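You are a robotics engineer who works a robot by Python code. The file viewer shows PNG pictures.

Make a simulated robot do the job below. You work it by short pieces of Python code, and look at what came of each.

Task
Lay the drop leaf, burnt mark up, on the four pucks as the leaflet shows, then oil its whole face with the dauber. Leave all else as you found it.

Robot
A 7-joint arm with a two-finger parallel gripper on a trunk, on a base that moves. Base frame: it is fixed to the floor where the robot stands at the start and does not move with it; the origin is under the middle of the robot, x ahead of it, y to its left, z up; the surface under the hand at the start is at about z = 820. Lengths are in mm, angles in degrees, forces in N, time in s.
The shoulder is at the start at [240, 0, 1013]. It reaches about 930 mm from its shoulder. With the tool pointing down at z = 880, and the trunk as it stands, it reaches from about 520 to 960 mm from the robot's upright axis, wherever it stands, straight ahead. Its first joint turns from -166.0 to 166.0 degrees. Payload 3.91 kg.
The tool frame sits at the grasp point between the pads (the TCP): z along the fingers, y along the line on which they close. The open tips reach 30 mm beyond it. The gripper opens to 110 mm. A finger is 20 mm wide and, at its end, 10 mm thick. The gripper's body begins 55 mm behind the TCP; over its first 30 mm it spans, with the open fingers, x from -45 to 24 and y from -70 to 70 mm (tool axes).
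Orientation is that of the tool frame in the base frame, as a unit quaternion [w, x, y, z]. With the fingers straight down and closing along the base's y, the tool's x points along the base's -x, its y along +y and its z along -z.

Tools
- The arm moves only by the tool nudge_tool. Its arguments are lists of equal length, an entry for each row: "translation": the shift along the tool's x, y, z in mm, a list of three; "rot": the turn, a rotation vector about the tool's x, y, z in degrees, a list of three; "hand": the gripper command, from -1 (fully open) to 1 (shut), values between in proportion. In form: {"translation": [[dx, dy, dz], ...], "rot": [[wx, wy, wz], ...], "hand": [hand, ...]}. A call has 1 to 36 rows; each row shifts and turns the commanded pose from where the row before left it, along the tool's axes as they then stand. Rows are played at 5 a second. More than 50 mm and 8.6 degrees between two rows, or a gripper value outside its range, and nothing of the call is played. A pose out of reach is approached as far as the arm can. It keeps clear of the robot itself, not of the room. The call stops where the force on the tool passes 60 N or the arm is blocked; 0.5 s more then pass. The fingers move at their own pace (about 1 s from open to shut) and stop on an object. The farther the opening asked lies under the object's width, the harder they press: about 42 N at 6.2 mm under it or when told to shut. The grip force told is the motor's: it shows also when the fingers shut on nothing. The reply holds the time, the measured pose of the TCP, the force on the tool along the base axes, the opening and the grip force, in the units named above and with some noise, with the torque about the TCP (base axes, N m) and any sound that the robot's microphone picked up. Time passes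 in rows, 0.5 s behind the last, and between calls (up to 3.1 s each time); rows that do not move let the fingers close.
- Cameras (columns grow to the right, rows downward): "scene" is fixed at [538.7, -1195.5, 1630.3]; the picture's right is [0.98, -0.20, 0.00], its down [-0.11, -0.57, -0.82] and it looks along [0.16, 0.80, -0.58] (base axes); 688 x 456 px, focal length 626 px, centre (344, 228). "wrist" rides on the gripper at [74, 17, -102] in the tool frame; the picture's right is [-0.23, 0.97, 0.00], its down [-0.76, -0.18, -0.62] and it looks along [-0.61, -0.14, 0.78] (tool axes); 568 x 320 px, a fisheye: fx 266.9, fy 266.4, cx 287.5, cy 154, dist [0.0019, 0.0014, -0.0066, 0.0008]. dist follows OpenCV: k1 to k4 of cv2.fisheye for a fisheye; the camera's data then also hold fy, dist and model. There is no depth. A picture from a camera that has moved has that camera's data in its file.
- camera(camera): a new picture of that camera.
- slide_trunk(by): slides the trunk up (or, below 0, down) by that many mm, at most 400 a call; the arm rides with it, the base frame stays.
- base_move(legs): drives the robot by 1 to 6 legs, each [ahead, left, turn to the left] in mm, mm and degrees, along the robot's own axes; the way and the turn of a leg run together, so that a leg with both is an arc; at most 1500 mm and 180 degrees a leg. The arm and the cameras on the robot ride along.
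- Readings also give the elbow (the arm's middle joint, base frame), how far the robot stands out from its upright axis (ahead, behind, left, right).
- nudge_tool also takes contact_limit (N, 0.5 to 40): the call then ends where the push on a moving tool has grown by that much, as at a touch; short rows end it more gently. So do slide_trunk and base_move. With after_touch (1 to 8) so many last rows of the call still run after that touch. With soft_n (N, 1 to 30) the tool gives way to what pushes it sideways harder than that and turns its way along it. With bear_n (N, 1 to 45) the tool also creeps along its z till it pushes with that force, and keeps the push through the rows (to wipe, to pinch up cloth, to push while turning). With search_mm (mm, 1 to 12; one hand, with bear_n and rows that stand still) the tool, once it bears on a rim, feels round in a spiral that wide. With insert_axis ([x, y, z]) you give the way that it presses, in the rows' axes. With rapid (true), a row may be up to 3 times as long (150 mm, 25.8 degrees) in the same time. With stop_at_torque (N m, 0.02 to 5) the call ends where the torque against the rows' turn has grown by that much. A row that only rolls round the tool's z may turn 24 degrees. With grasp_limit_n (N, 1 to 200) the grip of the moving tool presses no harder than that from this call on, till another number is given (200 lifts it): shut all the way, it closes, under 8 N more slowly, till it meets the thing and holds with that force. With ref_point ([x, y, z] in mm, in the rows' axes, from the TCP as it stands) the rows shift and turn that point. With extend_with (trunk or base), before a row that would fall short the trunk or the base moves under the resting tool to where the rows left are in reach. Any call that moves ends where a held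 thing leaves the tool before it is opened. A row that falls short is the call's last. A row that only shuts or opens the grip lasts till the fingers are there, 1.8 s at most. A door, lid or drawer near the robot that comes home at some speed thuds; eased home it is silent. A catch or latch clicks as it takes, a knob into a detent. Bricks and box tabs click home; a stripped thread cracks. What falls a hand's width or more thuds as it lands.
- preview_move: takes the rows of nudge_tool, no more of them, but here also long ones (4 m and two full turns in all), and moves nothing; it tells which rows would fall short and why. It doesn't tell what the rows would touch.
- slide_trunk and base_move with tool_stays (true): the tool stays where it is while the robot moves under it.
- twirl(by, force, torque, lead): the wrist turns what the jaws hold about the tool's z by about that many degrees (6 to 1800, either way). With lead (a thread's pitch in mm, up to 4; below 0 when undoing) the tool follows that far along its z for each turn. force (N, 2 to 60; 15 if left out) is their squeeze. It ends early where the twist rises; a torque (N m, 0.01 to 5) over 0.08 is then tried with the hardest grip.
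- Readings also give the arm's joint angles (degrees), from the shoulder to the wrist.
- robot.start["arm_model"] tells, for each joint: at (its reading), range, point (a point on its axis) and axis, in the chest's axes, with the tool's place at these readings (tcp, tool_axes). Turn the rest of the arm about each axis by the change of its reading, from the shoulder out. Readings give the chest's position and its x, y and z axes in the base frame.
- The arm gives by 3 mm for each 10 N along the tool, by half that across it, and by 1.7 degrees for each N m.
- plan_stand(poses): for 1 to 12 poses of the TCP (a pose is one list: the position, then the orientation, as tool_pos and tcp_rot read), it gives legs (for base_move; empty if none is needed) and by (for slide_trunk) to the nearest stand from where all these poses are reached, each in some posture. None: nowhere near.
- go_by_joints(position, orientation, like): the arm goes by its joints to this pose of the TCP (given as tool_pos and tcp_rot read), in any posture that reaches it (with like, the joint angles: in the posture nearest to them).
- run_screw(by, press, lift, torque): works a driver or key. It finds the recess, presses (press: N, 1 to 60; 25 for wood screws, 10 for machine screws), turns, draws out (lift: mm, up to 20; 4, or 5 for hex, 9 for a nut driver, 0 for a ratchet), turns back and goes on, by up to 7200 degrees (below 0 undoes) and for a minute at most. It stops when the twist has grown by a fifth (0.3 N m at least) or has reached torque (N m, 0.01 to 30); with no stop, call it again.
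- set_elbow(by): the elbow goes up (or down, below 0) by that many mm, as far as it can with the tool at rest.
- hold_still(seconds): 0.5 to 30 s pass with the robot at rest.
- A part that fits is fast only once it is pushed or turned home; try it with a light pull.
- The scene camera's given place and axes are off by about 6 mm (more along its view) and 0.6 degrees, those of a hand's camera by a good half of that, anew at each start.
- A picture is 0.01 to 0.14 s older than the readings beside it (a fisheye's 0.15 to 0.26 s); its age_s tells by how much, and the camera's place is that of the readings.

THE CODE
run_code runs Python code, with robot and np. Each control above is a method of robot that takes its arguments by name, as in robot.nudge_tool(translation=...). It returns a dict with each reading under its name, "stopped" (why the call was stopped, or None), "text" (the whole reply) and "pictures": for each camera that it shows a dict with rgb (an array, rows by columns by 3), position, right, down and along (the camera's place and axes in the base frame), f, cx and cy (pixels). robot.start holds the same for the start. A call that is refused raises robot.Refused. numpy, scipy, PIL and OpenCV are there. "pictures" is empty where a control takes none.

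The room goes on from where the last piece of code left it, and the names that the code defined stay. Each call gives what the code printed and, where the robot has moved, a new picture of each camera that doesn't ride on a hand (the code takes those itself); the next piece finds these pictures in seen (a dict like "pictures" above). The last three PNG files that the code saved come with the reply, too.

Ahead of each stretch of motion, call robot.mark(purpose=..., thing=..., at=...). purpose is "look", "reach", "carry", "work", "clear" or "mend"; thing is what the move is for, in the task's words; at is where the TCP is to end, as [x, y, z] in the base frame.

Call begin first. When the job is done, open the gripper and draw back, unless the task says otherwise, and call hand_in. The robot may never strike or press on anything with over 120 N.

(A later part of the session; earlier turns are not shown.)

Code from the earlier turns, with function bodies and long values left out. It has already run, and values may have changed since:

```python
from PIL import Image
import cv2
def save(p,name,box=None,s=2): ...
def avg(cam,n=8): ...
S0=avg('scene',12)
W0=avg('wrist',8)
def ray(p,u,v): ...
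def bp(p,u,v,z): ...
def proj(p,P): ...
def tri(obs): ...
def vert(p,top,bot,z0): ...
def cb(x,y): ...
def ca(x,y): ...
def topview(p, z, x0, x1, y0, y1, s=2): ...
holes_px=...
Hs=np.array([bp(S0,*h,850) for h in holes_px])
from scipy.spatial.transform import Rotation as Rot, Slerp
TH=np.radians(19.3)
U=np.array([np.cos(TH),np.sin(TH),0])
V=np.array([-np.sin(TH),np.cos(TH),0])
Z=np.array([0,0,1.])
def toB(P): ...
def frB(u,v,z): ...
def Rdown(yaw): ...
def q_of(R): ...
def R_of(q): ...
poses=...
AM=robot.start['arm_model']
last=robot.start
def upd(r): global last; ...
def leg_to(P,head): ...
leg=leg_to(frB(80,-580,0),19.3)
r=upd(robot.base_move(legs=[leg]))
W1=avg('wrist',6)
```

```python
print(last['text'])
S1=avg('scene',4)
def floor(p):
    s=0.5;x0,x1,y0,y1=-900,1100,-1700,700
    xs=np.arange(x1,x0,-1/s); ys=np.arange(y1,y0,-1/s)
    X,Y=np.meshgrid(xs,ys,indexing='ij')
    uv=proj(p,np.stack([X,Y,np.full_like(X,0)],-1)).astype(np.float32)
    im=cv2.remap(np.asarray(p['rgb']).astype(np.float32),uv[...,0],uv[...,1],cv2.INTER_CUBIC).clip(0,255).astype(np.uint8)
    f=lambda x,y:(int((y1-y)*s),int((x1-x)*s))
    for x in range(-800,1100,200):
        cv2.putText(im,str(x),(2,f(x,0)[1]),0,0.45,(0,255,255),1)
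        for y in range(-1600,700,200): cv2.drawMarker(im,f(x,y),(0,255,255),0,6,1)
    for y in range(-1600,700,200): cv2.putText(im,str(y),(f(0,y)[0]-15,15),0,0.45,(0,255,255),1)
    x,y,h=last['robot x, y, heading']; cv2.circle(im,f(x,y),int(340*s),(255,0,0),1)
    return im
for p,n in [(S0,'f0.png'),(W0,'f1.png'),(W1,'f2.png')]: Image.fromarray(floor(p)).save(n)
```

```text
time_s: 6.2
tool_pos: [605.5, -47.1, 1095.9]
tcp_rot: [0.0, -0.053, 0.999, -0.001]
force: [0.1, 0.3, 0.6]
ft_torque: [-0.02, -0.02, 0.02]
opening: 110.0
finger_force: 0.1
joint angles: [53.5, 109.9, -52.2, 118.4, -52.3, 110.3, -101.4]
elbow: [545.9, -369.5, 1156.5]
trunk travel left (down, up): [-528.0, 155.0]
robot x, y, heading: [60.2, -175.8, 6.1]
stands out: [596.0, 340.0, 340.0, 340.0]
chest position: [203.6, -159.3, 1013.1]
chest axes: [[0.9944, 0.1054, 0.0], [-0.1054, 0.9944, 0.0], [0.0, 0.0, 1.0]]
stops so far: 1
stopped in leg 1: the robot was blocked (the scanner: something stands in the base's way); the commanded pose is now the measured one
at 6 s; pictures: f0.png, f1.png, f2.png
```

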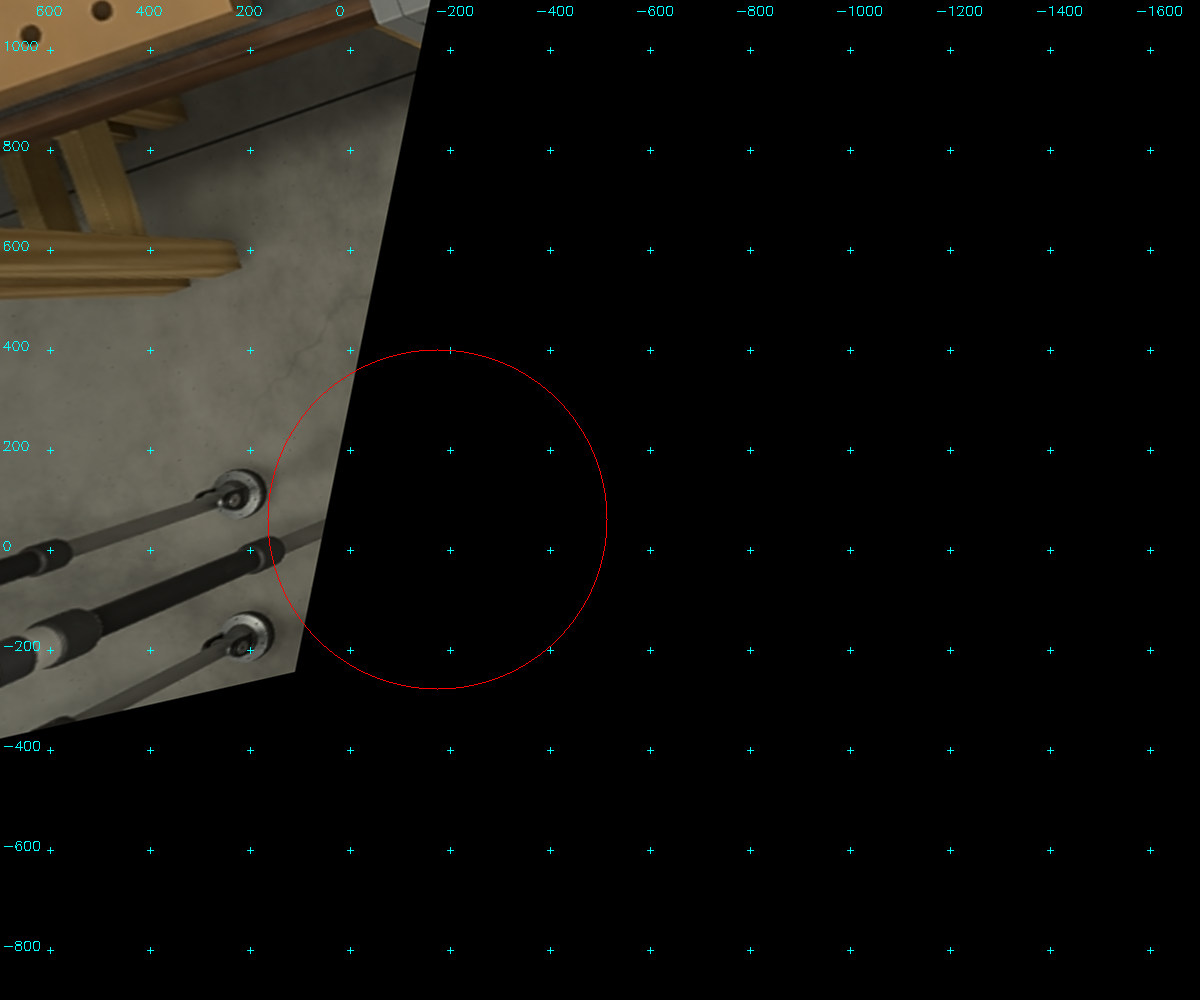

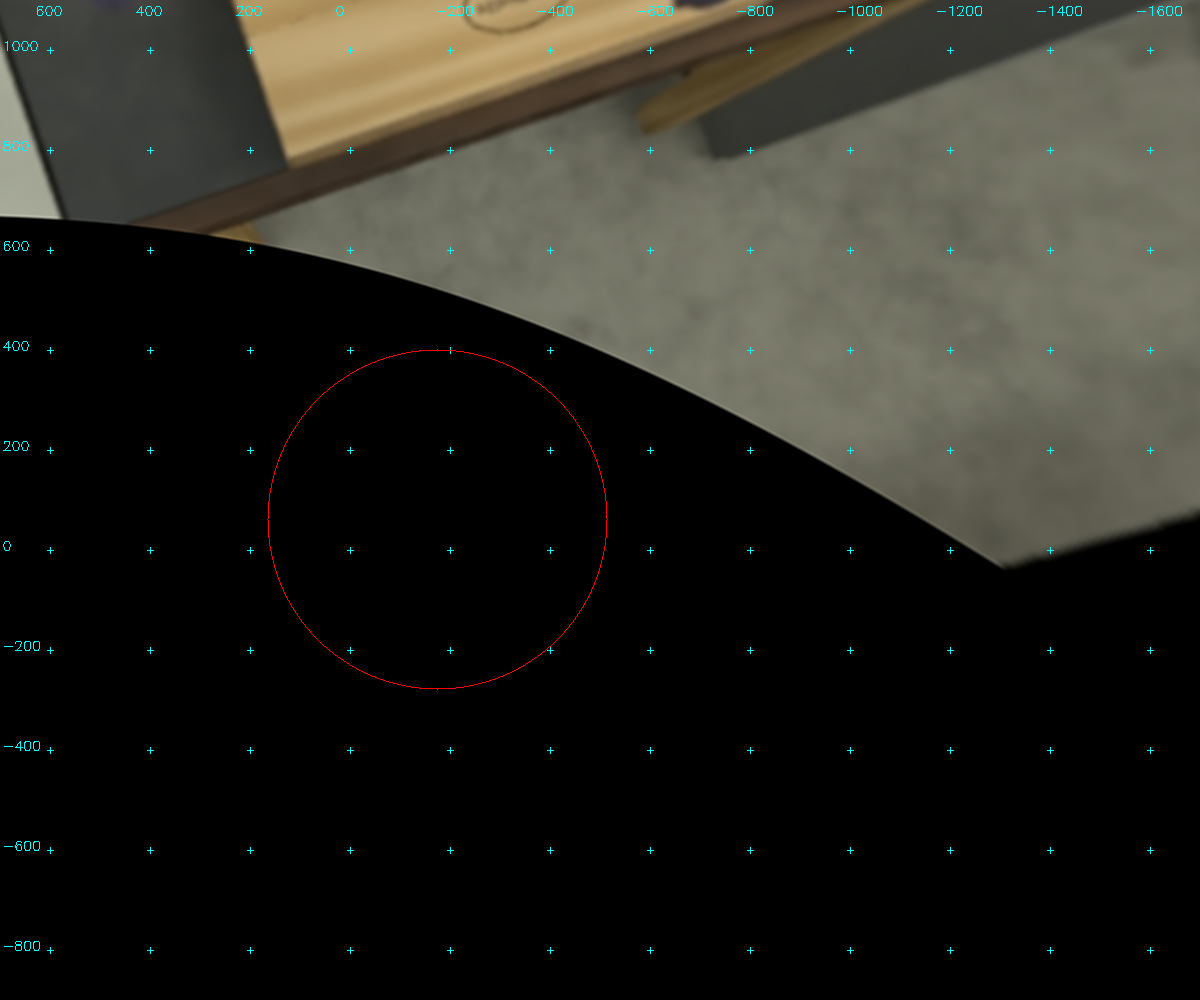

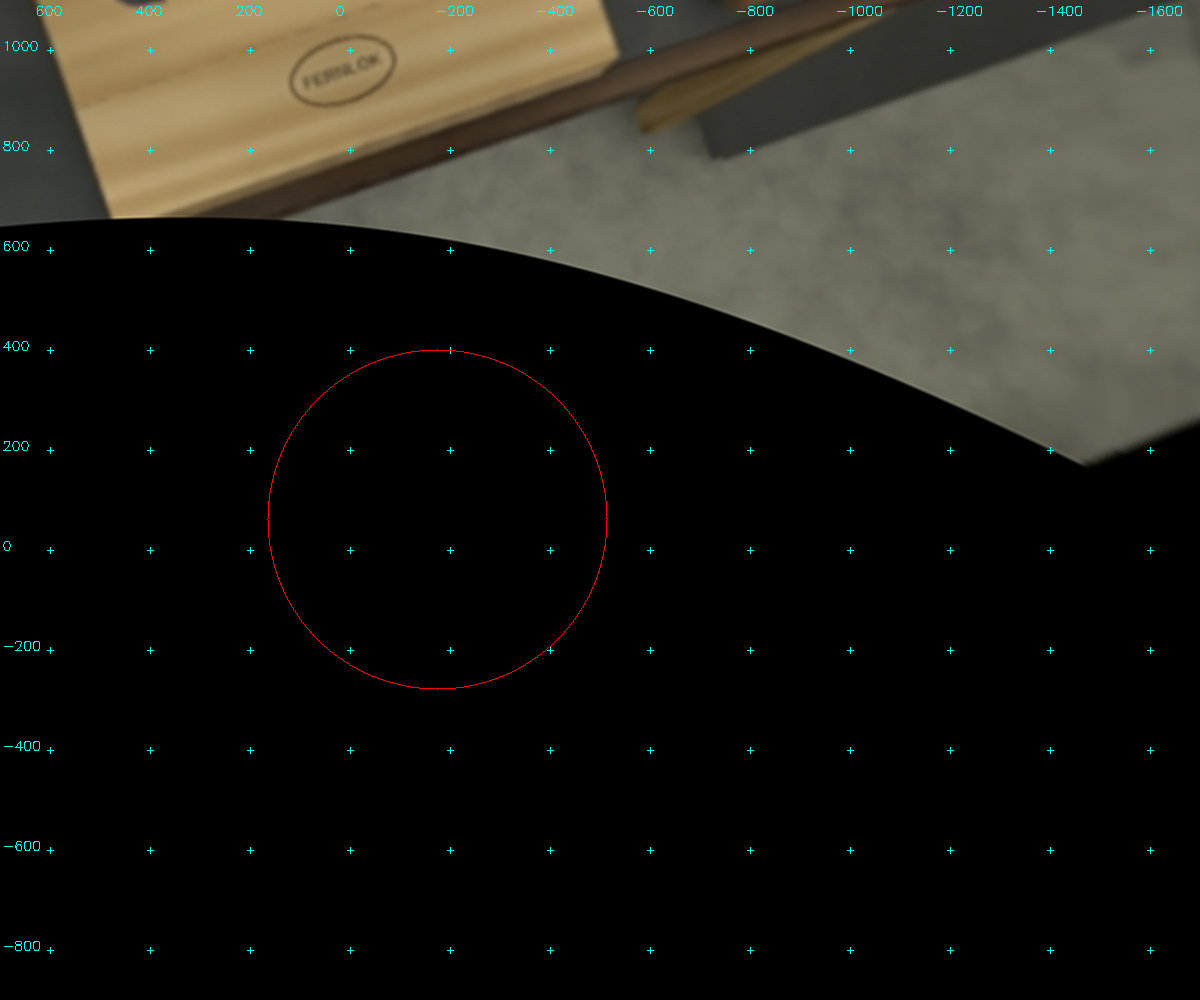

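```python
def hand_of(w): return float(np.clip(1-2*w/110,-1,1))
HAND=-1.0
def cur(): return np.array(last['tool_pos'],float),R_of(last['tcp_rot'])
def plan(wps,v=40,w=7.5,blend=25,start=None,acc=14,vend=None):
    """wps: list of (P,R or None,hand or None). gives a list of (P,R,hand), one per row"""
    P0,R0=start if start else cur()
    Ps=[P0];Rs=[R0];hs=[HAND]
    for p,R,h in wps:
        Ps.append(np.array(p,float));Rs.append(Rs[-1] if R is None else R);hs.append(hs[-1] if h is None else h)
    L=[max(np.linalg.norm(Ps[i+1]-Ps[i]),np.degrees(Rot.from_matrix(Rs[i].T@Rs[i+1]).magnitude())*v/w,1e-3) for i in range(len(wps))]
    S=np.r_[0,np.cumsum(L)]; sl=Slerp(S,Rot.from_matrix(np.array(Rs))); Ps=np.array(Ps)
    lin=lambda s:np.array([np.interp(s,S,Ps[:,k]) for k in range(3)])
    def pos(s):
        for i in range(1,len(S)-1):
            b=min(blend,L[i-1]/2,L[i]/2)
            if abs(s-S[i])<b:
                t=(s-S[i]+b)/(2*b); return (1-t)**2*lin(S[i]-b)+2*t*(1-t)*Ps[i]+t*t*lin(S[i]+b)
        return lin(s)
    n=1
    while True:
        k=np.arange(n); st=np.minimum(v,np.minimum(acc*(k+1),(vend or acc)*(n-k)))
        if st.sum()>=S[-1]: break
        n+=1
    ss=np.minimum(np.cumsum(st)*S[-1]/st.sum(),S[-1])
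    return [(pos(s),sl(s).as_matrix(),hs[min(np.searchsorted(S,s-1e-6),len(hs)-1)]) for s in ss]
def rows(seq,start=None):
    P,R=start if start else cur(); T=[];W=[];H=[]
    for p,r,h in seq:
        T.append([float(a) for a in R.T@(p-P)]);W.append([float(a) for a in Rot.from_matrix(R.T@r).as_rotvec(degrees=True)]);H.append(float(h));P,R=p,r
    return dict(translation=T,rot=W,hand=H)
def play(seq,start=None,**kw):
    global HAND
    a=rows(seq,start)
    for i in range(0,len(seq),36):
        r=robot.nudge_tool(**{k:x[i:i+36] for k,x in a.items()},**kw)
        HAND=a['hand'][i:i+36][-1]
        if r['stopped']: break
    return upd(r)
def prev(seq,start=None):
    a=rows(seq,start); print(len(seq),robot.preview_move(**a)['text'])
def RB(y): return Rdown(19.3+y)
def mark(p,t,at): robot.mark(purpose=p,thing=t,at=[float(a) for a in at])
def wpic(n=5,name='w.png'):
    p=avg('wrist',n); p['r']=last; save(p,name,s=2.4); return p
P=frB(575,-400,1095)
seq=plan([(P,RB(-90),None)]); prev(seq)
mark('look','floor beside the base, and the plate',P)
play(seq)
W2=wpic(); Image.fromarray(floor(W2)).save('f.png')
```

```text
13 every row is in reach
stop: None | B [ 575.8 -400.  1095.1] F [0.1, 0.6, -0.8] T [0.01, -0.01, 0.0] open 110.0 0.0 
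  q [75.9, 114.7, -60.4, 109.9, -55.1, 106.1, -57.6] elbow [ 270.9 -561.2 1176.7] base [60.2, -175.8, 6.1] chest z 1013.5 t 9.3
   joints allow a turn about the tool's z of [0.0, -120.0]
   stops so far 1
at 9 s; pictures: scene, w.png, f.png
```

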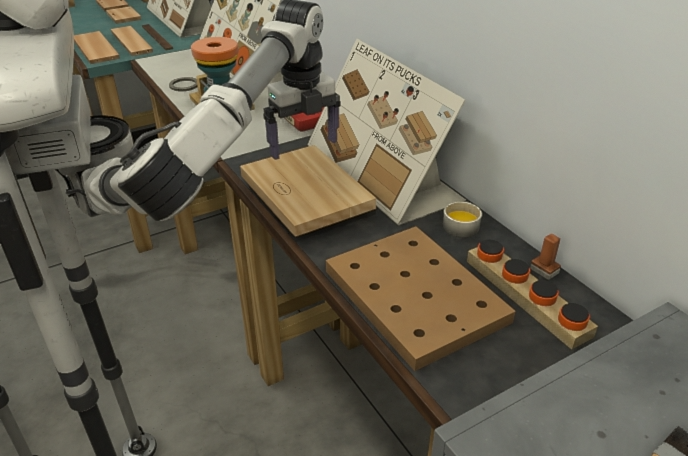

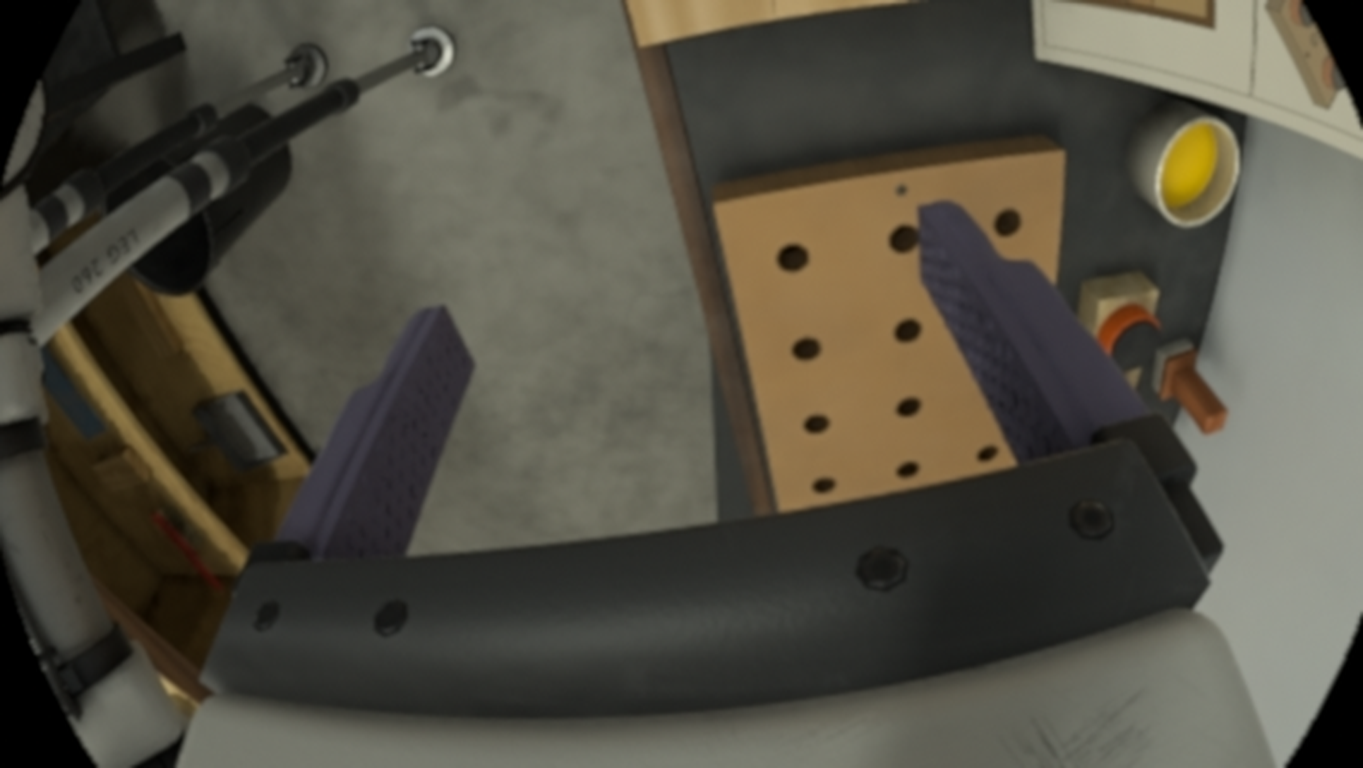

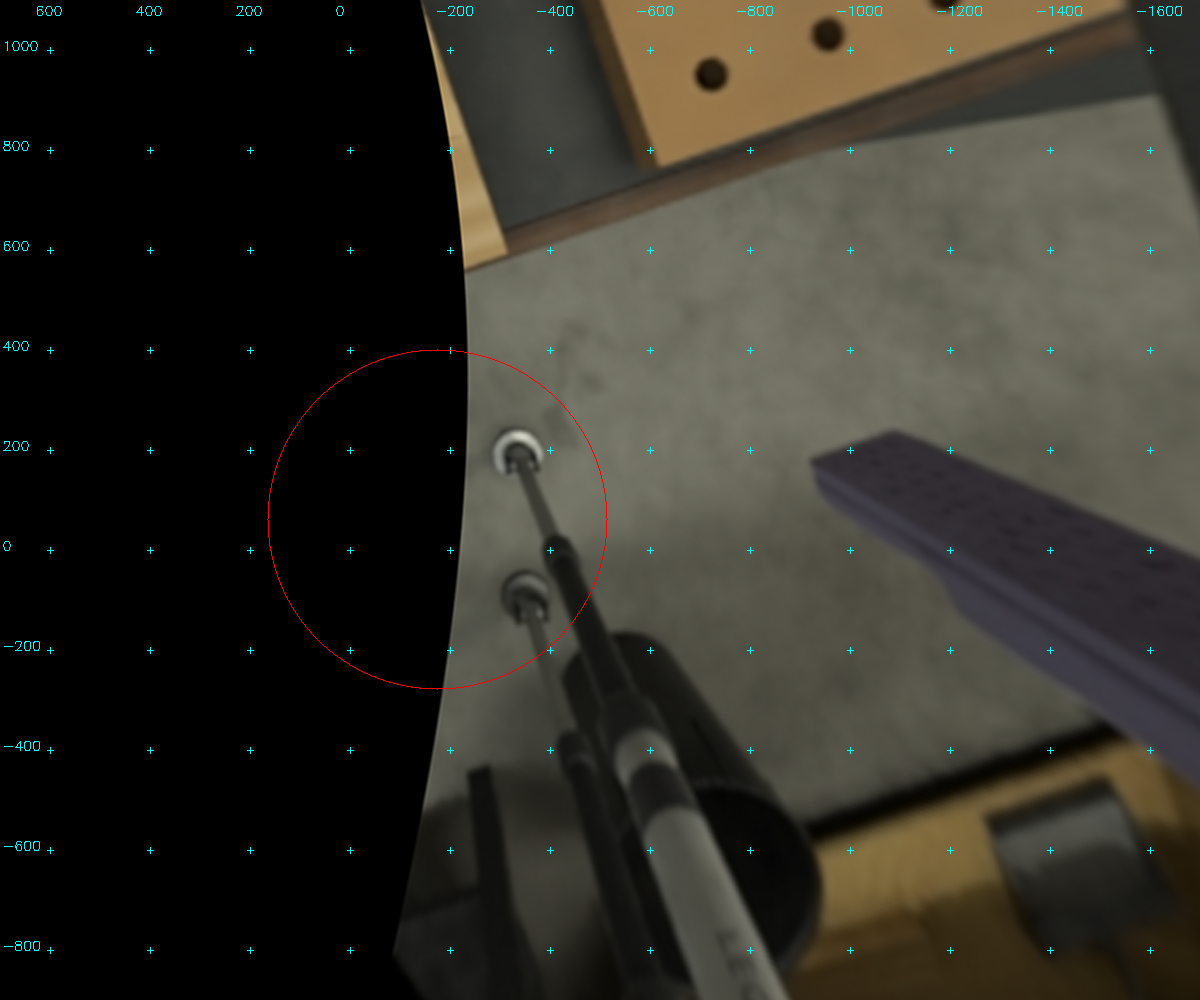

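```python
from scipy.optimize import least_squares
from scipy import ndimage as ndi
def samp(p,P,order=3):
    uv=proj(p,P); im=np.asarray(p['rgb'],float)
    return np.stack([ndi.map_coordinates(im[...,c],[uv[...,1],uv[...,0]],order=order,mode='nearest') for c in range(3)],-1)
def hole(p,u,v,z=858,r0=10):
    C=bp(p,u,v,z)
    for it in range(3):
        a=np.linspace(0,2*np.pi,48,endpoint=False); rr=np.arange(0,r0*1.9,0.2)
        D=np.stack([np.cos(a),np.sin(a),0*a],-1)
        g=samp(p,C+D[:,None]*rr[None,:,None])[...,0]
        pts=[]
        for i in range(len(a)):
            d=ndi.gaussian_filter1d(g[i],3,order=1); j=np.argmax(d[15:])+15; pts.append(C+D[i]*rr[j])
        pts=np.array(pts)
        s=least_squares(lambda x:np.hypot(pts[:,0]-x[0],pts[:,1]-x[1])-x[2],[C[0],C[1],r0],loss='soft_l1',f_scale=.3)
        C=np.array([s.x[0],s.x[1],z])
    return proj(p,C),s.x[2],np.std(s.fun)
def w24(x,y): return (x/2.4-.3,y/2.4-.3)
OBS=[]  # (pic,i(u),j(-v),uv)
def addholes(p,lst,conv=w24):
    for (i,j),xy in lst.items():
        uv,r,e=hole(p,*conv(*xy)); print((i,j),uv,round(r,1),round(e,2)); OBS.append((p,i,j,uv))
addholes(S0,{(k%3,k//3):h for k,h in enumerate(holes_px)},lambda x,y:(x,y))
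addholes(W0,{(2,0):(446,535),(0,3):(238,511),(0,2):(264,492),(0,1):(295,469)})
addholes(W1,{(2,0):(491,470),(0,3):(237,431),(0,2):(275,408),(0,1):(321,379),(1,3):(287,481)})
addholes(W2,{(0,0):(792,257),(0,1):(806,349),(0,2):(816,424),(0,3):(823,485),(1,1):(907,330),(1,2):(908,407),(1,3):(907,469),(2,0):(1007,222),(2,3):(987,454)})
for key in [(2,0),(0,3),(0,2),(0,1)]:
    X,e=tri([(p,*uv) for p,i,j,uv in OBS if (i,j)==key and p is not S0]);print(key,toB(X),e)
    X,e=tri([(p,*uv) for p,i,j,uv in OBS if (i,j)==key]);print(key,toB(X),e)
print(W2['position'],W2['right'],W2['along'],last['tool_pos'],last['tcp_rot'])
```

```text
(0, 0) [354.4 265.5] 9.6 0.21
(1, 0) [384.3 253.9] 9.7 0.2
(2, 0) [412.8 243. ] 9.5 0.28
(0, 1) [374.1 286. ] 9.7 0.2
(1, 1) [404.6 273.5] 9.6 0.25
(2, 1) [433.7 261.6] 9.7 0.22
(0, 2) [395.5 308.3] 9.7 0.24
(1, 2) [426.7 294.8] 9.7 0.19
(2, 2) [456.5 281.8] 9.7 0.27
(0, 3) [418.7 332.6] 9.7 0.16
(1, 3) [450.8 317.8] 9.7 0.21
(2, 3) [481.2 303.8] 9.7 0.16
(2, 0) [185.5 222.6] 8.4 0.39
(0, 3) [ 99.1 212.5] 8.4 0.65
(0, 2) [109.9 204.6] 8.0 0.47
(0, 1) [122.6 195.3] 8.2 0.32
(2, 0) [204.6 195.5] 8.7 0.21
(0, 3) [ 98.3 179.4] 8.3 0.37
(0, 2) [114.3 169.4] 8.4 0.25
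(0, 1) [133.8 157.7] 8.7 0.15
(1, 3) [119.5 199.9] 8.2 0.3
(0, 0) [330.  107.2] 9.1 0.17
(0, 1) [335.6 145.1] 9.0 0.19
(0, 2) [339.8 176.3] 8.8 0.16
(0, 3) [342.9 201.8] 8.7 0.22
(1, 1) [377.9 137.5] 8.9 0.13
(1, 2) [378.3 169.2] 8.7 0.17
(1, 3) [377.8 195.3] 8.6 0.28
(2, 0) [419.5  92.5] 9.1 0.12
(2, 3) [411.1 188.6] 8.4 0.23
(2, 0) [ 746.9 -513.9  864.1] [array([0.2, 0.1]), array([0.6, 0.2]), array([-0.9,  0.7])]
(2, 0) [ 744.2 -508.4  871.6] [array([-1.7,  2.1]), array([0.1, 1.4]), array([1.1, 1.4]), array([-0.5, -0.1])]
(0, 3) [ 609.2 -720.6  863.5] [array([ 0.4, -0.1]), array([0.2, 0.2]), array([-0.5,  0.6])]
(0, 3) [ 609.2 -714.3  868.2] [array([-1.5,  1.3]), array([0.5, 0.7]), array([0.5, 0.8]), array([-0.5,  0.4])]
(0, 2) [ 609.6 -652.   863. ] [array([ 0.4, -0. ]), array([0.2, 0.1]), array([-0.6,  0.6])]
(0, 2) [ 609.2 -645.2  868.9] [array([-1.3,  1.2]), array([0.5, 0.9]), array([0.6, 0.9]), array([-0.8,  0.2])]
(0, 1) [ 609.8 -583.   863.2] [array([0.5, 0. ]), array([0.2, 0.1]), array([-0.8,  0.7])]
(0, 1) [ 609.1 -576.2  870. ] [array([-1.1,  1.1]), array([0.5, 1.1]), array([0.6, 1. ]), array([-1.1, -0.1])]
[ 667.7 -112.1 1197. ] [ 1.   0.1 -0. ] [ 0.1 -0.6 -0.8] [675.6, -187.2, 1095.1] [-0.001, 0.578, 0.816, 0.002]
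at 9 s; pictures: none, as the robot has not moved
```

```python
def toolpose(p): return np.array(p['r']['tool_pos'],float),R_of(p['r']['tcp_rot'])
W0['r']=robot.start
def corr(p,x):
    # x: 3 shifts (camera axes, mm), 3 turns (camera axes, deg)
    q=dict(p); R=np.stack([p['right'],p['down'],p['along']],1)
    q['position']=np.array(p['position'])+R@x[:3]; R2=R@Rot.from_rotvec(x[3:6],degrees=True).as_matrix()
    q['right'],q['down'],q['along']=R2.T; return q
def gridpt(g,i,j):
    a=np.radians(g[3]); du=(i-1)*g[4]; dv=(1.5-j)*g[4]
    return frB(g[0]+du*np.cos(a)-dv*np.sin(a),g[1]+du*np.sin(a)+dv*np.cos(a),g[2])
PTS={}  # name -> list of (pic,uv)
def BA(verbose=True):
    global G,XS,XW,PX
    names=list(PTS); pics=[]
    for p in [o[0] for o in OBS]+[o[0] for n in names for o in PTS[n]]:
        if p.get('model')=='fisheye' and not any(p is q for q in pics): pics.append(p)
    n0=17+3*len(names)
    def res(x):
        C={id(p):corr(corr(p,x[11:17]),x[n0+6*k:n0+6*k+6]) for k,p in enumerate(pics)}
        cam=lambda p:C[id(p)] if id(p) in C else corr(p,x[5:11])
        r=[(proj(cam(p),gridpt(x[:5],i,j))-uv)/0.2 for p,i,j,uv in OBS]
        for k,n in enumerate(names): r+=[(proj(cam(p),x[17+3*k:20+3*k])-uv)/0.4 for p,uv in PTS[n]]
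        r+=[x[5:8]/[5,5,10],x[8:11]/0.5,x[11:14]/[2.5,2.5,4],x[14:17]/0.3]
        r+=[x[n0:]/np.tile([.3,.3,.3,.05,.05,.05],len(pics))]
        return np.concatenate(r)
    x0=np.r_[680,-615,860,0,70,np.zeros(12)]
    for n in names: x0=np.r_[x0,tri([(p,*uv) for p,uv in PTS[n]])[0]]
    x0=np.r_[x0,np.zeros(6*len(pics))]
    s=least_squares(res,x0,loss='soft_l1',f_scale=2); sd=np.sqrt(np.diag(np.linalg.inv(s.jac.T@s.jac)))
    G,XS,XW=s.x[:5],s.x[5:11],s.x[11:17]; PX={n:s.x[17+3*k:20+3*k] for k,n in enumerate(names)}
    with np.printoptions(precision=2):
        print('grid',G,sd[:5],'\nscene',XS,'\nwrist',XW,sd[11:17],'rms',np.sqrt(np.mean(s.fun**2)))
    for k,n in enumerate(names): print(n,toB(PX[n]),sd[17+3*k:20+3*k])
def C(p): return corr(p,XW if p.get('model')=='fisheye' else XS)
PTS['leafFR']=[(S0,ca(492,672)),(W0,w24(375,342)),(W1,w24(482,206)),(W2,w24(639,48))]
PTS['leafBR']=[(S0,ca(1056,482)),(W0,w24(558,511)),(W1,w24(649,441))]
PTS['leafFL']=[(S0,ca(108,250)),(W0,w24(747,90))]
PTS['leafBL']=[(S0,ca(622,105)),(W0,w24(897,361))]
PTS['mark']=[(S0,ca(399,410)),(W0,w24(572,282)),(W1,w24(746,155))]
PTS['plFL']=[(S0,(326,261)),(W0,w24(329,390)),(W1,w24(385,277)),(W2,w24(714,203))]
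PTS['plBL']=[(S0,(416,226.5)),(W1,w24(564,486)),(W2,w24(1063,150))]
PTS['plBLbot']=[(W1,w24(567,465)),(W2,w24(1043,137))]
PTS['leaflet']=[(S0,(399,224)),(W1,w24(618,437)),(W2,w24(1037,59))]
BA()
AT=np.array(AM['at']);RG=np.array(AM['range']);PT=np.array(AM['point']);AX=np.array(AM['axis']);AX=AX/np.linalg.norm(AX,axis=1)[:,None]
def fk(q):
    R=np.eye(3);t=np.zeros(3);pts=[]
    for i in range(7):
        pts.append(R@PT[i]+t)
        Ri=Rot.from_rotvec(AX[i]*np.radians(q[i]-AT[i])).as_matrix()
        t=t+R@(PT[i]-Ri@PT[i]);R=R@Ri
    return R@np.array(AM['tcp'])+t,R@np.array(AM['tool_axes']).T,np.array(pts)
def chest(u,v,h,dz=0):
    R=Rot.from_euler('z',19.3+h,degrees=True).as_matrix(); return frB(u,v,1013+dz)+R@[142,0,0],R
def ik(P,R,ch,q0,wq=0.02):
    c,Rc=ch
    def f(q):
        p,r,_=fk(q); return np.r_[c+Rc@p-P,5*Rot.from_matrix((Rc@r).T@R).as_rotvec(degrees=True),wq*(q-q0)]
    s=least_squares(f,np.clip(q0,RG[:,0]+.1,RG[:,1]-.1),bounds=(RG[:,0],RG[:,1]))
    return s.x,np.linalg.norm(s.fun[:6]),toB(c+fk(s.x)[2]@Rc.T)
p,r,_=fk(last['joint angles']);Rc=np.array(last['chest axes']).T;print(np.array(last['chest position'])+Rc@p,last['tool_pos'])
```

```text
grid [ 682.5  -621.47  857.02   -0.13   69.5 ] [1.56 1.8  3.44 0.18 0.35] 
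scene [ 0.58 -1.98 -2.22 -0.88  0.3   0.14] 
wrist [0.94 0.36 2.36 0.1  0.16 0.01] [0.98 1.91 2.42 0.11 0.12 0.14] rms 0.5934771773860378
leafFR [ 559.8 -371.7  882.1] [0.9 0.8 3.4]
leafBR [ 755.4 -373.   882.4] [1.8 1.2 3.5]
leafFL [558.6 -92.8 882.4] [1.1 1.2 3.6]
leafBL [755.4 -93.9 882.7] [1.9 1.7 3.6]
mark [ 600.  -232.5  882.5] [1.  1.  3.4]
plFL [ 574.4 -473.6  853.8] [1.1 1.1 3.5]
plBL [ 792.4 -473.4  856. ] [2.1 1.4 3.6]
plBLbot [ 785.1 -468.6  841.9] [3.2 1.6 4.9]
leaflet [ 787.  -420.9  830.6] [2.  1.3 3.7]
[ 674.7 -188.2 1094.8] [675.6, -187.2, 1095.1]
at 9 s; pictures: none, as the robot has not moved
```

```python
RH=np.stack([V,Z,U],1)
def Rp(a): return Rot.from_rotvec(-V*np.radians(a)).as_matrix()@RB(-90)
print(Rp(90)-RH)
q0=np.array(last['joint angles'])
for A in [(125,-620,0),(125,-720,30)]:
    ch=chest(*A);q=q0;print('A',A)
    for n,(u,v,z),y in [('p1',(858,-628,890),-90),('h',(752,-517,890),-90),('p4',(858,-842,890),-90),('h',(752,-726,890),-90),('h',(613,-726,890),-90),('h',(613,-517,890),-90),('daub',(950,-690,905),0),('cup',(900,-500,990),0),('leaf',(600,-620,990),0)]:
        q,e,pts=ik(frB(u,v,z),RB(y),ch,q);print(n,q,round(e,1),pts[3])
for B in [(-80,-780,45,0),(-30,-750,75,0),(125,-720,90,0),(125,-720,90,100)]:
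    ch=chest(*B);q=q0;print('B',B)
    for n,(u,v,z),a in [('s',(560,-500,1050),0),('s',(520,-400,1000),30),('s',(500,-300,950),60),('pre',(500,-232,867),90),('pick',(590,-232,867),90),('mid',(600,-450,930),90),('place',(615,-621,893),90),('back',(520,-621,893),90)]:
        q,e,pts=ik(frB(u,v,z),Rp(a),ch,q);print(n,q,round(e,1),pts[3])
```

```text
[[-0.  0. -0.]
 [ 0. -0.  0.]
 [ 0. -0. -0.]]
A (125, -620, 0)
p1 [ 54.  101.5 -86.9 104.2 -78.   90.1 -39.4] 0.0 [ 602.7 -884.2 1086.9]
h [ 48.2 104.6 -84.5 122.8 -74.8  86.7 -15.2] 0.0 [ 624.9 -855.6 1106.8]
p4 [ 71.7 100.3 -87.8  93.4 -79.6  91.6 -67.9] 0.0 [ 511.6 -945.  1078.8]
h [ 78.2 102.5 -83.5 122.6 -76.   88.6 -45.1] 0.0 [ 472.8 -956.  1095. ]
h [ 98.3 100.3 -75.2 145.6 -72.   89.7 -41.4] 0.0 [ 349.5 -973.8 1086.2]
h [ 55.5 112.8 -78.2 145.8 -67.5  77.6   0.2] 0.0 [ 581.8 -871.8 1159.1]
daub [  47.7  101.3  -88.8   80.5  -79.1   93.1 -146.8] 0.0 [ 630.4 -857.4 1084.2]
cup [  32.8  110.   -84.1   85.7  -70.4   97.  -124.8] 0.0 [ 669.4 -773.  1139.3]
leaf [  75.2  101.2  -53.5  142.9  -53.5  101.3 -104.7] 0.0 [ 483.8 -950.1 1103.6]
A (125, -720, 30)
p1 [ 82.3 100.3 -87.2  96.8 -79.4  91.5 -45.1] 0.0 [ 578.8 -857.5 1079. ]
h [ 79.1 102.8 -84.9 117.6 -76.3  88.5 -21.1] 0.0 [ 590.5 -840.8 1095.9]
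p4 [ 97.3  99.4 -88.3  83.8 -80.9  92.7 -73.1] 0.0 [ 504.  -913.  1072.6]
h [105.8 101.3 -84.4 115.5 -77.4  90.1 -49.8] 0.0 [ 454.8 -932.1 1086.7]
h [125.9  99.7 -77.5 139.2 -74.2  90.7 -45.5] 0.0 [ 332.6 -954.2 1081.2]
h [ 88.6 109.4 -79.4 141.9 -69.8  81.1  -6.4] 0.0 [ 540.1 -868.7 1138.9]
daub [  74.   100.2  -89.1   70.2  -80.6   94.3 -153.4] 0.0 [ 613.9 -819.6 1077.5]
cup [  61.4  108.5  -84.6   78.5  -72.7   98.6 -130.7] 0.0 [ 643.2 -746.5 1130.5]
leaf [ 106.3  100.4  -57.1  138.2  -57.8  102.8 -111.2] 0.0 [ 446.5 -932.5 1097.1]
B (-80, -780, 45, 0)
s [ 85.  114.9 -75.8  94.9 -63.5 100.7 -29.4] 0.0 [ 360.4 -790.2 1172.5]
s [ 79.1 116.5 -77.5 120.  -91.1  86.3  -0.1] 0.0 [ 374.4 -759.2 1180.3]
s [  54.9  115.5  -96.6  126.4 -126.5   97.7   28.2] 0.0 [ 418.8 -630.3 1164.6]
pre [  28.2  107.1 -127.2  113.8 -153.9  115.    45.6] 0.0 [ 418.4 -481.  1098.7]
pick [  32.   107.9 -130.   103.8 -157.5  101.6   43. ] 0.0 [ 425.6 -504.  1102.1]
mid [  64.6  124.  -125.8  132.  -164.    95.8   47.8] 14.7 [ 392.7 -686.1 1197.2]
place [  88.7  124.  -120.4  135.  -164.    82.7   42.2] 88.5 [ 335.  -800.1 1199.5]
back [  62.2  124.  -147.   147.  -164.   114.7   69. ] 83.7 [ 397.7 -683.6 1189.8]
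B (-30, -750, 75, 0)
s [118.7 109.5 -74.4  84.5 -71.3 106.5 -43.8] 0.0 [ 299.2 -723.9 1142. ]
s [120.1 105.2 -72.9 117.4 -97.5  89.6 -15.9] 0.0 [ 299.6 -736.8 1117.6]
s [ 104.4  102.8  -88.9  130.8 -138.3   95.5   12. ] 0.0 [ 355.5 -658.  1093.6]
pre [  74.6  109.1 -128.5  121.5 -164.   108.9   45.3] 0.0 [ 379.8 -486.2 1110.1]
pick [  74.4  111.7 -133.6  109.  -164.    93.9   46.7] 0.0 [ 375.8 -487.1 1123.5]
mid [ 109.6  124.  -120.4  127.  -164.    81.2   41.4] 51.9 [ 303.8 -666.3 1199.5]
place [ 137.8   18.4  -53.3  122.2 -164.    41.8  -87.1] 0.1 [ 119.  -622.3  678.2]
back [ 142.7   -1.   -47.1  137.9 -152.9   50.8 -108.7] 0.0 [  63.2 -522.8  652.6]
B (125, -720, 90, 0)
s [146.2 102.5 -62.7 104.1 -69.8 112.4 -35. ] 0.0 [ 344.5 -749.8 1106.6]
s [143.7  98.6 -62.6 134.3 -94.5  98.9 -10.2] 0.0 [ 359.6 -744.3 1082.8]
s [ 122.7  101.7  -84.4  147.  -134.4  107.2   18.8] 3.0 [ 440.  -638.5 1089.4]
pre [  71.7  122.4 -144.3  136.5 -142.5  115.    71.8] 0.0 [ 421.8 -358.2 1181.5]
pick [  78.3  123.4 -147.   126.6 -151.6  102.3   65.7] 0.0 [ 431.2 -395.  1186.7]
mid [ 137.8  124.  -111.1  144.9 -164.    89.5   38.8] 63.7 [ 354.7 -682.1 1203.8]
place [ 164.   119.9 -106.3  136.8 -164.    61.6   25.1] 126.5 [ 244.9 -773.5 1183.7]
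back [ 164.   124.  -107.9  147.  -164.    73.    32.2] 148.0 [ 241.2 -761.5 1205.3]
B (125, -720, 90, 100)
s [150.2  98.6 -74.  112.6 -75.7 101.2 -34.9] 0.0 [ 330.8 -768.6 1176.3]
s [ 145.5   92.8  -78.2  140.5 -109.    92.5   -6.3] 0.0 [ 356.9 -754.5 1137.6]
s [ 121.1   89.6 -103.3  146.9 -156.4  108.9   20.1] 0.0 [ 450.9 -634.5 1102.6]
pre [  72.8  107.4 -147.   127.2 -151.   115.    70.3] 26.8 [ 456.  -355.7 1192.6]
pick [  81.   104.3 -147.   117.4 -163.7  109.6   62.4] 0.0 [ 473.7 -403.2 1173.2]
mid [ 105.4  124.  -147.   138.4 -164.   101.2   66.3] 68.4 [ 433.8 -542.9 1289.8]
place [ 122.2  124.  -147.   132.7 -164.    88.5   62.2] 154.0 [ 401.7 -629.8 1289.8]
back [ 122.5  124.  -147.   147.  -164.   102.8   66.2] 162.7 [ 401.  -631.  1289.8]
at 9 s; pictures: none, as the robot has not moved
```

```python
def ikm(P,R,ch,q0):
    c,Rc=ch
    def f(q):
        p,r,_=fk(q); m=np.minimum(q-RG[:,0],RG[:,1]-q)
        return np.r_[c+Rc@p-P,5*Rot.from_matrix((Rc@r).T@R).as_rotvec(degrees=True),0.01*(q-q0),0.08*np.maximum(0,20-m)]
    s=least_squares(f,q0,method='lm',max_nfev=300); q=s.x
    return q,np.linalg.norm(s.fun[:6]),toB(c+fk(q)[2]@Rc.T),np.minimum(q-RG[:,0],RG[:,1]-q).min()
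PO=[('s',(560,-500,1050),0),('s',(520,-400,1000),30),('s',(500,-300,950),60),('pre',(510,-232,867),90),('pick',(590,-232,867),90),('mid',(600,-450,930),90),('place',(615,-621,893),90),('back',(535,-621,893),90)]
import time;t0=time.time()
for B0 in [(-80,-800,60),(-150,-880,50),(100,-620,90),(80,-300,-90),(-110,-950,30)]:
  for dz in (-100,-200,-300):
    ch=chest(*B0,dz);q=q0+np.r_[B0[2],np.zeros(6)];ms=[];es=[];el=[]
    for n,(u,v,z),a in PO:
        q,e,pts,m=ikm(frB(u,v,z),Rp(a),ch,q);ms.append(m);es.append(e);el.append(pts[3])
    print(B0,dz,np.round(ms),round(max(es),1),el[4],el[6],q)
print(time.time()-t0)
print(robot.plan_stand(poses=[list(map(float,frB(*p)))+q_of(RH) for n,p,a in PO[3:]])['text'])
```

```text
(-80, -800, 60) -100 [  3.  13.  14.   7.   8.  -5. -13. -10.] 0.1 [ 370.8 -541.8 1053.3] [ 199.4 -737.6  623. ] [  92.5   15.9  -27.9  143.7 -174.    67.3  -84.9]
(-80, -800, 60) -200 [-8.  5. 10.  7.  7.  5. -1.  2.] 0.1 [ 372.3 -582.   957.8] [ 211.1 -909.5  802.9] [ 133.7   82.1  -70.6  141.9 -162.5   69.6  -19.4]
(-80, -800, 60) -300 [-17.  -3.   6.   8.   8.  13.  14.  12.] 28.9 [ 370.3 -593.5  862.6] [ 200.3 -902.1  804.1] [ 137.   102.4  -60.5  134.8 -144.7   64.5  -12.1]
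(-150, -880, 50) -100 [  2.  13.  16.  12.  12.   1. -14. -13.] 0.1 [ 317.  -549.7 1026.3] [ 261.6 -917.5 1037.9] [ 101.9  112.5 -103.6  136.3 -177.4   81.1   25.6]
(-150, -880, 50) -200 [-9.  5. 11. 10. 10.  6. -2.  0.] 10.3 [ 320.8 -578.9  947.3] [ 244.8 -941.2  926.2] [ 107.5  108.   -82.5  134.7 -163.6   77.4    7.6]
(-150, -880, 50) -300 [-11.  -2.   7.   8.   9.  10.  10.  14.] 66.6 [ 317.4 -587.4  861.6] [ 247.8 -937.7  827.4] [ 106.1  106.1  -65.8  128.1 -150.4   77.6   -8.1]
(100, -620, 90) -100 [ 1.  9.  0. -3. -7. -1. 19. 11.] 0.1 [ 387.  -529.8 1072.5] [ 216.9 -523.4  603.1] [ 144.2   18.8   -8.3  136.  -130.1   71.  -107.4]
(100, -620, 90) -200 [-8.  8. 11. -3.  1.  9. 19. 13.] 0.1 [ 364.6 -583.9  948.9] [ 261.  -586.6  565.2] [ 144.3   36.6   -8.1  134.4 -131.6   80.2  -93.7]
(100, -620, 90) -300 [-21.   2.  10.   4.  11.  18.  19.  19.] 0.2 [ 363.3 -592.   838.2] [ 295.5 -635.   550.1] [ 144.3   54.8   -7.5  127.8 -130.4   86.8  -84.2]
(80, -300, -90) -100 [ 3. 13. 12.  4.  6. -7. -3. -2.] 0.1 [ 408.4 -534.3 1064.5] [ 199.9 -695.4  608.1] [ -37.6   13.9  -36.3  148.6 -161.9   68.4  -88.3]
(80, -300, -90) -200 [-7.  5.  8.  5.  7.  6.  4.  0.] 0.1 [ 406.8 -580.1  963.3] [ 212.9 -861.8  708.5] [ -12.    62.8  -60.3  146.6 -154.7   70.2  -41.5]
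(80, -300, -90) -300 [-21.  -4.   3.   5.   9.  17.  19.   8.] 1.7 [ 404.7 -593.3  863.9] [ 205.2 -879.9  744.9] [  -6.8   91.1  -53.3  139.  -138.7   64.4  -24.8]
(-110, -950, 30) -100 [ 2.  9. 11. 16. 18.  8. -1.  4.] 0.0 [ 344.3 -572.2  983.5] [ 408.6 -939.1 1065.5] [  52.7  119.3 -106.3  140.3 -160.   107.5   34. ]
(-110, -950, 30) -200 [-9.  2.  7. 12. 14.  8.  4.  8.] 0.1 [ 346.1 -587.6  921.5] [ 398.2 -977.7  952.8] [  61.5  114.9  -83.2  138.6 -154.2  105.3   14.7]
(-110, -950, 30) -300 [-12.  -5.   4.   8.  10.   8.  11.  10.] 53.0 [ 334.9 -589.8  848.1] [ 399.8 -979.8  847.1] [  62.2  112.6  -65.8  131.7 -147.9  104.8   -1.6]
2.5019736289978027
legs: [[75.0, 150.0, 0.0]]
by: 100.0
at 9 s; pictures: scene
```

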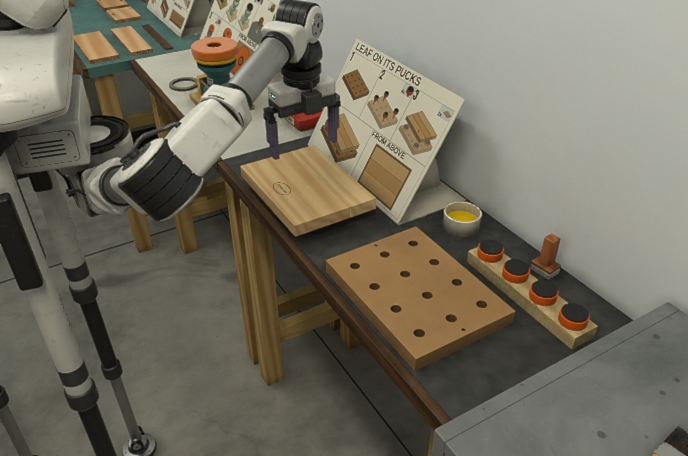

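```python
for n,a,b in [('handle',(125,435),(100,360)),('cabfoot',(360,203),(371,136)),('cabtop',(99,520),(64,440)),('benchleg',(425,205),(441,143))]:
    X,e=tri([(C(W0),*w24(*a)),(C(W1),*w24(*b))]);print(n,toB(X),e)
ALL=[('p1',(858,-628,890),RB(-90)),('h',(752,-517,890),RB(-90)),('p4',(858,-842,890),RB(-90)),('h',(613,-726,890),RB(-90)),('h',(613,-517,890),RB(-90)),('s',(600,-500,980),Rp(0)),('s',(540,-400,1000),Rp(30)),('s',(500,-300,950),Rp(60))]+[(n,p,RH) for n,p,a in PO[3:]]+[('s',(540,-640,1000),Rp(45)),('daub',(950,-690,905),RB(0)),('cup',(900,-500,990),RB(0)),('leaf',(600,-740,990),RB(0))]
for B in [(105,-785,-13.2,100),(105,-785,-13.2,150),(105,-750,-13.2,150)]:
    ch=chest(*B);q=q0.copy();print(B)
    for n,p,R in ALL:
        q,e,pts,m=ikm(frB(*p),R,ch,q);print(' ',n,q,round(e,1),pts[3],round(m))
```

```text
handle [  455.2 -1244.1   625.4] [array([0.7, 0.6]), array([-0.7, -0.7])]
cabfoot [ 502.6 -948.6   -7.2] [array([-0.2, -0.2]), array([0.2, 0.3])]
cabtop [ 494.4 -995.5  876.1] [array([0.1, 0. ]), array([-0.1, -0.1])]
benchleg [ 600.4 -815.     8.2] [array([-0.4, -0.4]), array([0.3, 0.4])]
(105, -785, -13.2, 100)
  p1 [  9.3  91.2 -93.8  89.9 -88.8  86.2 -22.7] 0.0 [ 686.5 -945.8 1118.4] 29
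  h [ -2.2  91.3 -93.7  98.5 -89.3  86.1  -2.6] 0.0 [ 700.7 -874.4 1118.8] 29
  p4 [ 36.8  91.9 -94.2  99.8 -88.8  85.5 -40.3] 0.0 [  599.  -1093.2  1122.5] 29
  h [ 35.4  91.7 -94.2 142.9 -92.4  86.1   4.4] 0.0 [  605.2 -1086.8  1121. ] 4
  h [ -3.3  90.4 -93.  119.6 -91.2  87.2  19.7] 0.0 [ 701.3 -867.4 1113.6] 27
  s [ -6.5  96.8 -82.9 117.5 -80.7  93.1  21.5] 0.0 [ 699.2 -847.1 1159.8] 22
  s [-33.4 109.1 -92.8 113.2 -95.7 100.2  41.4] 0.0 [ 648.2 -689.6 1229.3] 15
  s [ -67.7  112.9 -124.1   93.7 -105.2  103.4   51.3] 0.0 [ 514.  -547.1 1234.8] 11
  pre [ -84.3   89.3 -136.1   60.7 -131.7  114.6   44.2] 0.0 [ 433.7 -492.  1083.3] 0
  pick [ -75.6   87.9 -133.    60.5 -140.9  110.3   40.6] 0.0 [ 484.  -510.2 1076.1] 5
  mid [ -60.5  113.1 -142.7  117.4 -120.9  119.6   72.8] 0.0 [ 556.9 -574.5 1228.7] -5
  place [ -55.3  110.  -157.1  139.  -121.3  123.   100.1] 0.1 [ 590.6 -595.8 1205.5] -10
  back [ -74.8  109.1 -157.1  140.3  -98.8  118.3  113.6] 0.0 [ 495.7 -525.3 1200.1] -10
  s [ -6.3 115.9 -85.6 157.5 -98.1 107.   59.8] 0.0 [ 665.2 -844.1 1272.6] -10
  daub [   8.4   89.   -89.    70.8  -91.3   90.6 -130.7] 0.0 [ 688.3 -939.7 1107.2] 24
  cup [ -14.5   97.2  -88.2   59.6  -84.7   95.2 -118.8] 0.0 [ 696.7 -797.  1159.2] 20
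  leaf [ 38.3  95.  -74.3 143.9 -74.3  95.  -86.2] 0.0 [  589.8 -1099.2  1153.9] 3
(105, -785, -13.2, 150)
  p1 [  9.1  86.2 -96.   88.9 -93.7  83.9 -22.9] 0.0 [ 686.1 -943.8 1135.4] 31
  h [ -2.4  85.5 -95.9  97.6 -95.3  84.8  -2.8] 0.0 [ 699.4 -873.2 1131. ] 30
  p4 [ 36.4  87.7 -97.9  98.9 -93.5  82.6 -40.3] 0.0 [  600.3 -1091.3  1143.7] 32
  h [  35.7   84.2 -101.7  141.7 -102.8   87.3    3.7] 0.0 [  601.7 -1086.8  1119.7] 5
  h [  -3.    81.5  -95.6  118.6 -100.1   89.2   18.9] 0.0 [ 696.7 -868.8 1106.5] 26
  s [ -6.8  88.  -85.4 118.6 -89.5  95.   22.1] 0.0 [ 702.1 -845.7 1153.3] 20
  s [ -34.6  105.8  -98.3  114.1 -100.2   97.2   44.2] 0.0 [ 651.6 -680.9 1256.2] 18
  s [ -69.9  108.5 -128.2   91.8 -106.9  101.1   54.5] 0.0 [ 508.4 -533.8 1256.7] 14
  pre [ -85.9   81.4 -134.    52.4 -136.7  112.9   43.6] 0.0 [ 421.2 -496.4 1085. ] 2
  pick [ -77.7   80.6 -131.9   52.1 -144.7  107.9   40.7] 0.0 [ 468.1 -511.9 1080.7] 7
  mid [ -63.3  106.6 -146.8  112.7 -122.1  118.9   76.1] 0.0 [ 552.7 -556.9 1237.6] -4
  place [ -59.   102.4 -161.5  132.5 -121.4  121.5  103.7] 0.1 [ 582.7 -575.2 1207.6] -14
  back [ -77.5  101.2 -160.9  133.7 -100.2  116.7  115.8] 0.0 [ 486.3 -511.3 1200.3] -14
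  s [ -12.5  114.2 -100.6  157.7 -108.2  105.1   66.7] 0.0 [ 672.1 -809.5 1304.4] -11
  daub [   8.    86.9  -94.    70.1  -91.6   85.2 -131. ] 0.0 [ 688.3 -937.7 1141.1] 30
  cup [ -13.9   93.2  -90.    61.2  -87.2   91.6 -118.1] 0.0 [ 699.6 -800.9 1183.4] 23
  leaf [ 38.6  92.1 -83.8 145.7 -83.7  91.8 -86. ] 0.0 [  590.5 -1101.3  1179.8] 1
(105, -750, -13.2, 150)
  p1 [ 14.   86.3 -96.2  92.  -94.   83.9 -24.8] 0.0 [ 676.  -938.  1135.7] 31
  h [  3.1  85.4 -96.2 102.2 -95.8  84.9  -3.6] 0.0 [ 694.5 -872.5 1130.4] 30
  p4 [ 40.1  87.6 -97.8  98.6 -93.6  82.7 -44.3] 0.0 [  583.4 -1072.6  1143. ] 32
  h [  43.2   84.4 -102.4  143.6 -103.3   87.2   -1.8] 0.0 [  567.2 -1084.   1120.6] 3
  h [   2.9   80.9  -96.2  123.6 -101.    89.9   18. ] 0.0 [ 691.2 -870.2 1102.2] 23
  s [ -1.1  87.9 -85.3 123.9 -89.1  95.   21.7] 0.0 [ 699.8 -846.3 1152.9] 20
  s [ -30.   106.2  -97.1  120.8 -100.1   97.6   46.5] 0.0 [ 662.5 -671.3 1259.4] 17
  s [ -66.9  110.4 -127.7   99.9 -106.3  101.9   59.2] 0.0 [ 522.1 -510.7 1268.6] 13
  pre [ -83.    85.8 -137.9   64.7 -130.9  116.    51.2] 0.0 [ 441.9 -462.  1110.5] -1
  pick [ -73.4   84.1 -134.4   64.5 -141.9  112.2   46.6] 0.0 [ 495.6 -484.2 1101.7] 3
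  mid [ -62.2  107.7 -148.5  118.6 -120.6  119.7   81.5] 0.0 [ 558.  -527.6 1243.6] -5
  place [ -59.1  101.2 -165.3  136.2 -120.9  121.9  110.1] 0.1 [ 584.8 -540.9 1199.5] -18
  back [ -78.7   99.1 -163.6  137.5  -98.5  115.6  122.9] 0.0 [ 481.1 -472.8 1186.4] -17
  s [  -6.9  114.3 -100.4  163.2 -110.3  105.3   67.1] 0.0 [ 673.2 -806.9 1305.2] -16
  daub [  12.4   86.7  -93.8   72.5  -92.    85.4 -132.9] 0.0 [ 679.8 -928.6 1140. ] 30
  cup [  -8.1   93.1  -89.5   67.4  -87.3   91.6 -117.7] 0.0 [ 701.7 -802.3 1183. ] 23
  leaf [ 46.4  91.2 -83.2 147.5 -83.6  92.6 -92. ] 0.0 [  552.7 -1098.   1174.8] 0
at 9 s; pictures: none, as the robot has not moved
```

```python
def legs_to(tg):
    x,y,h=last['robot x, y, heading']; out=[]
    for u,v,hb in tg:
        P=frB(u,v,0); hr=np.radians(h); th=np.radians(hb+19.3-h)
        d=np.array([[np.cos(hr),np.sin(hr)],[-np.sin(hr),np.cos(hr)]])@(P[:2]-[x,y])
        if abs(th)>1e-4: d=np.linalg.solve(np.array([[np.sin(th),-(1-np.cos(th))],[1-np.cos(th),np.sin(th)]])/th,d)
        out.append([float(d[0]),float(d[1]),float(np.degrees(th))]); x,y,h=P[0],P[1],hb+19.3
    return out
lg=legs_to([(120,-290,0),(118,-710,28)]);print(lg)
mark('reach','first puck',frB(858,-628,890))
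upd(robot.base_move(legs=lg))
W3=wpic()
```

```text
[[132.7516772933151, -89.75028275958917, 13.200000000000001], [-104.58539733752612, -411.11914506394623, 27.999999999999996]]
stop: None | B [ 694.5 -499.6 1094.3] F [0.6, 1.1, 0.0] T [0.01, 0.02, 0.06] open 110.0 0.0 
  q [74.3, 112.4, -59.0, 109.8, -56.6, 108.4, -56.1] elbow [ 576.2 -816.  1164.8] base [346.0, -628.9, 46.5] chest z 1012.3 t 14.6
   stops so far 1
at 15 s; pictures: scene, w.png
```

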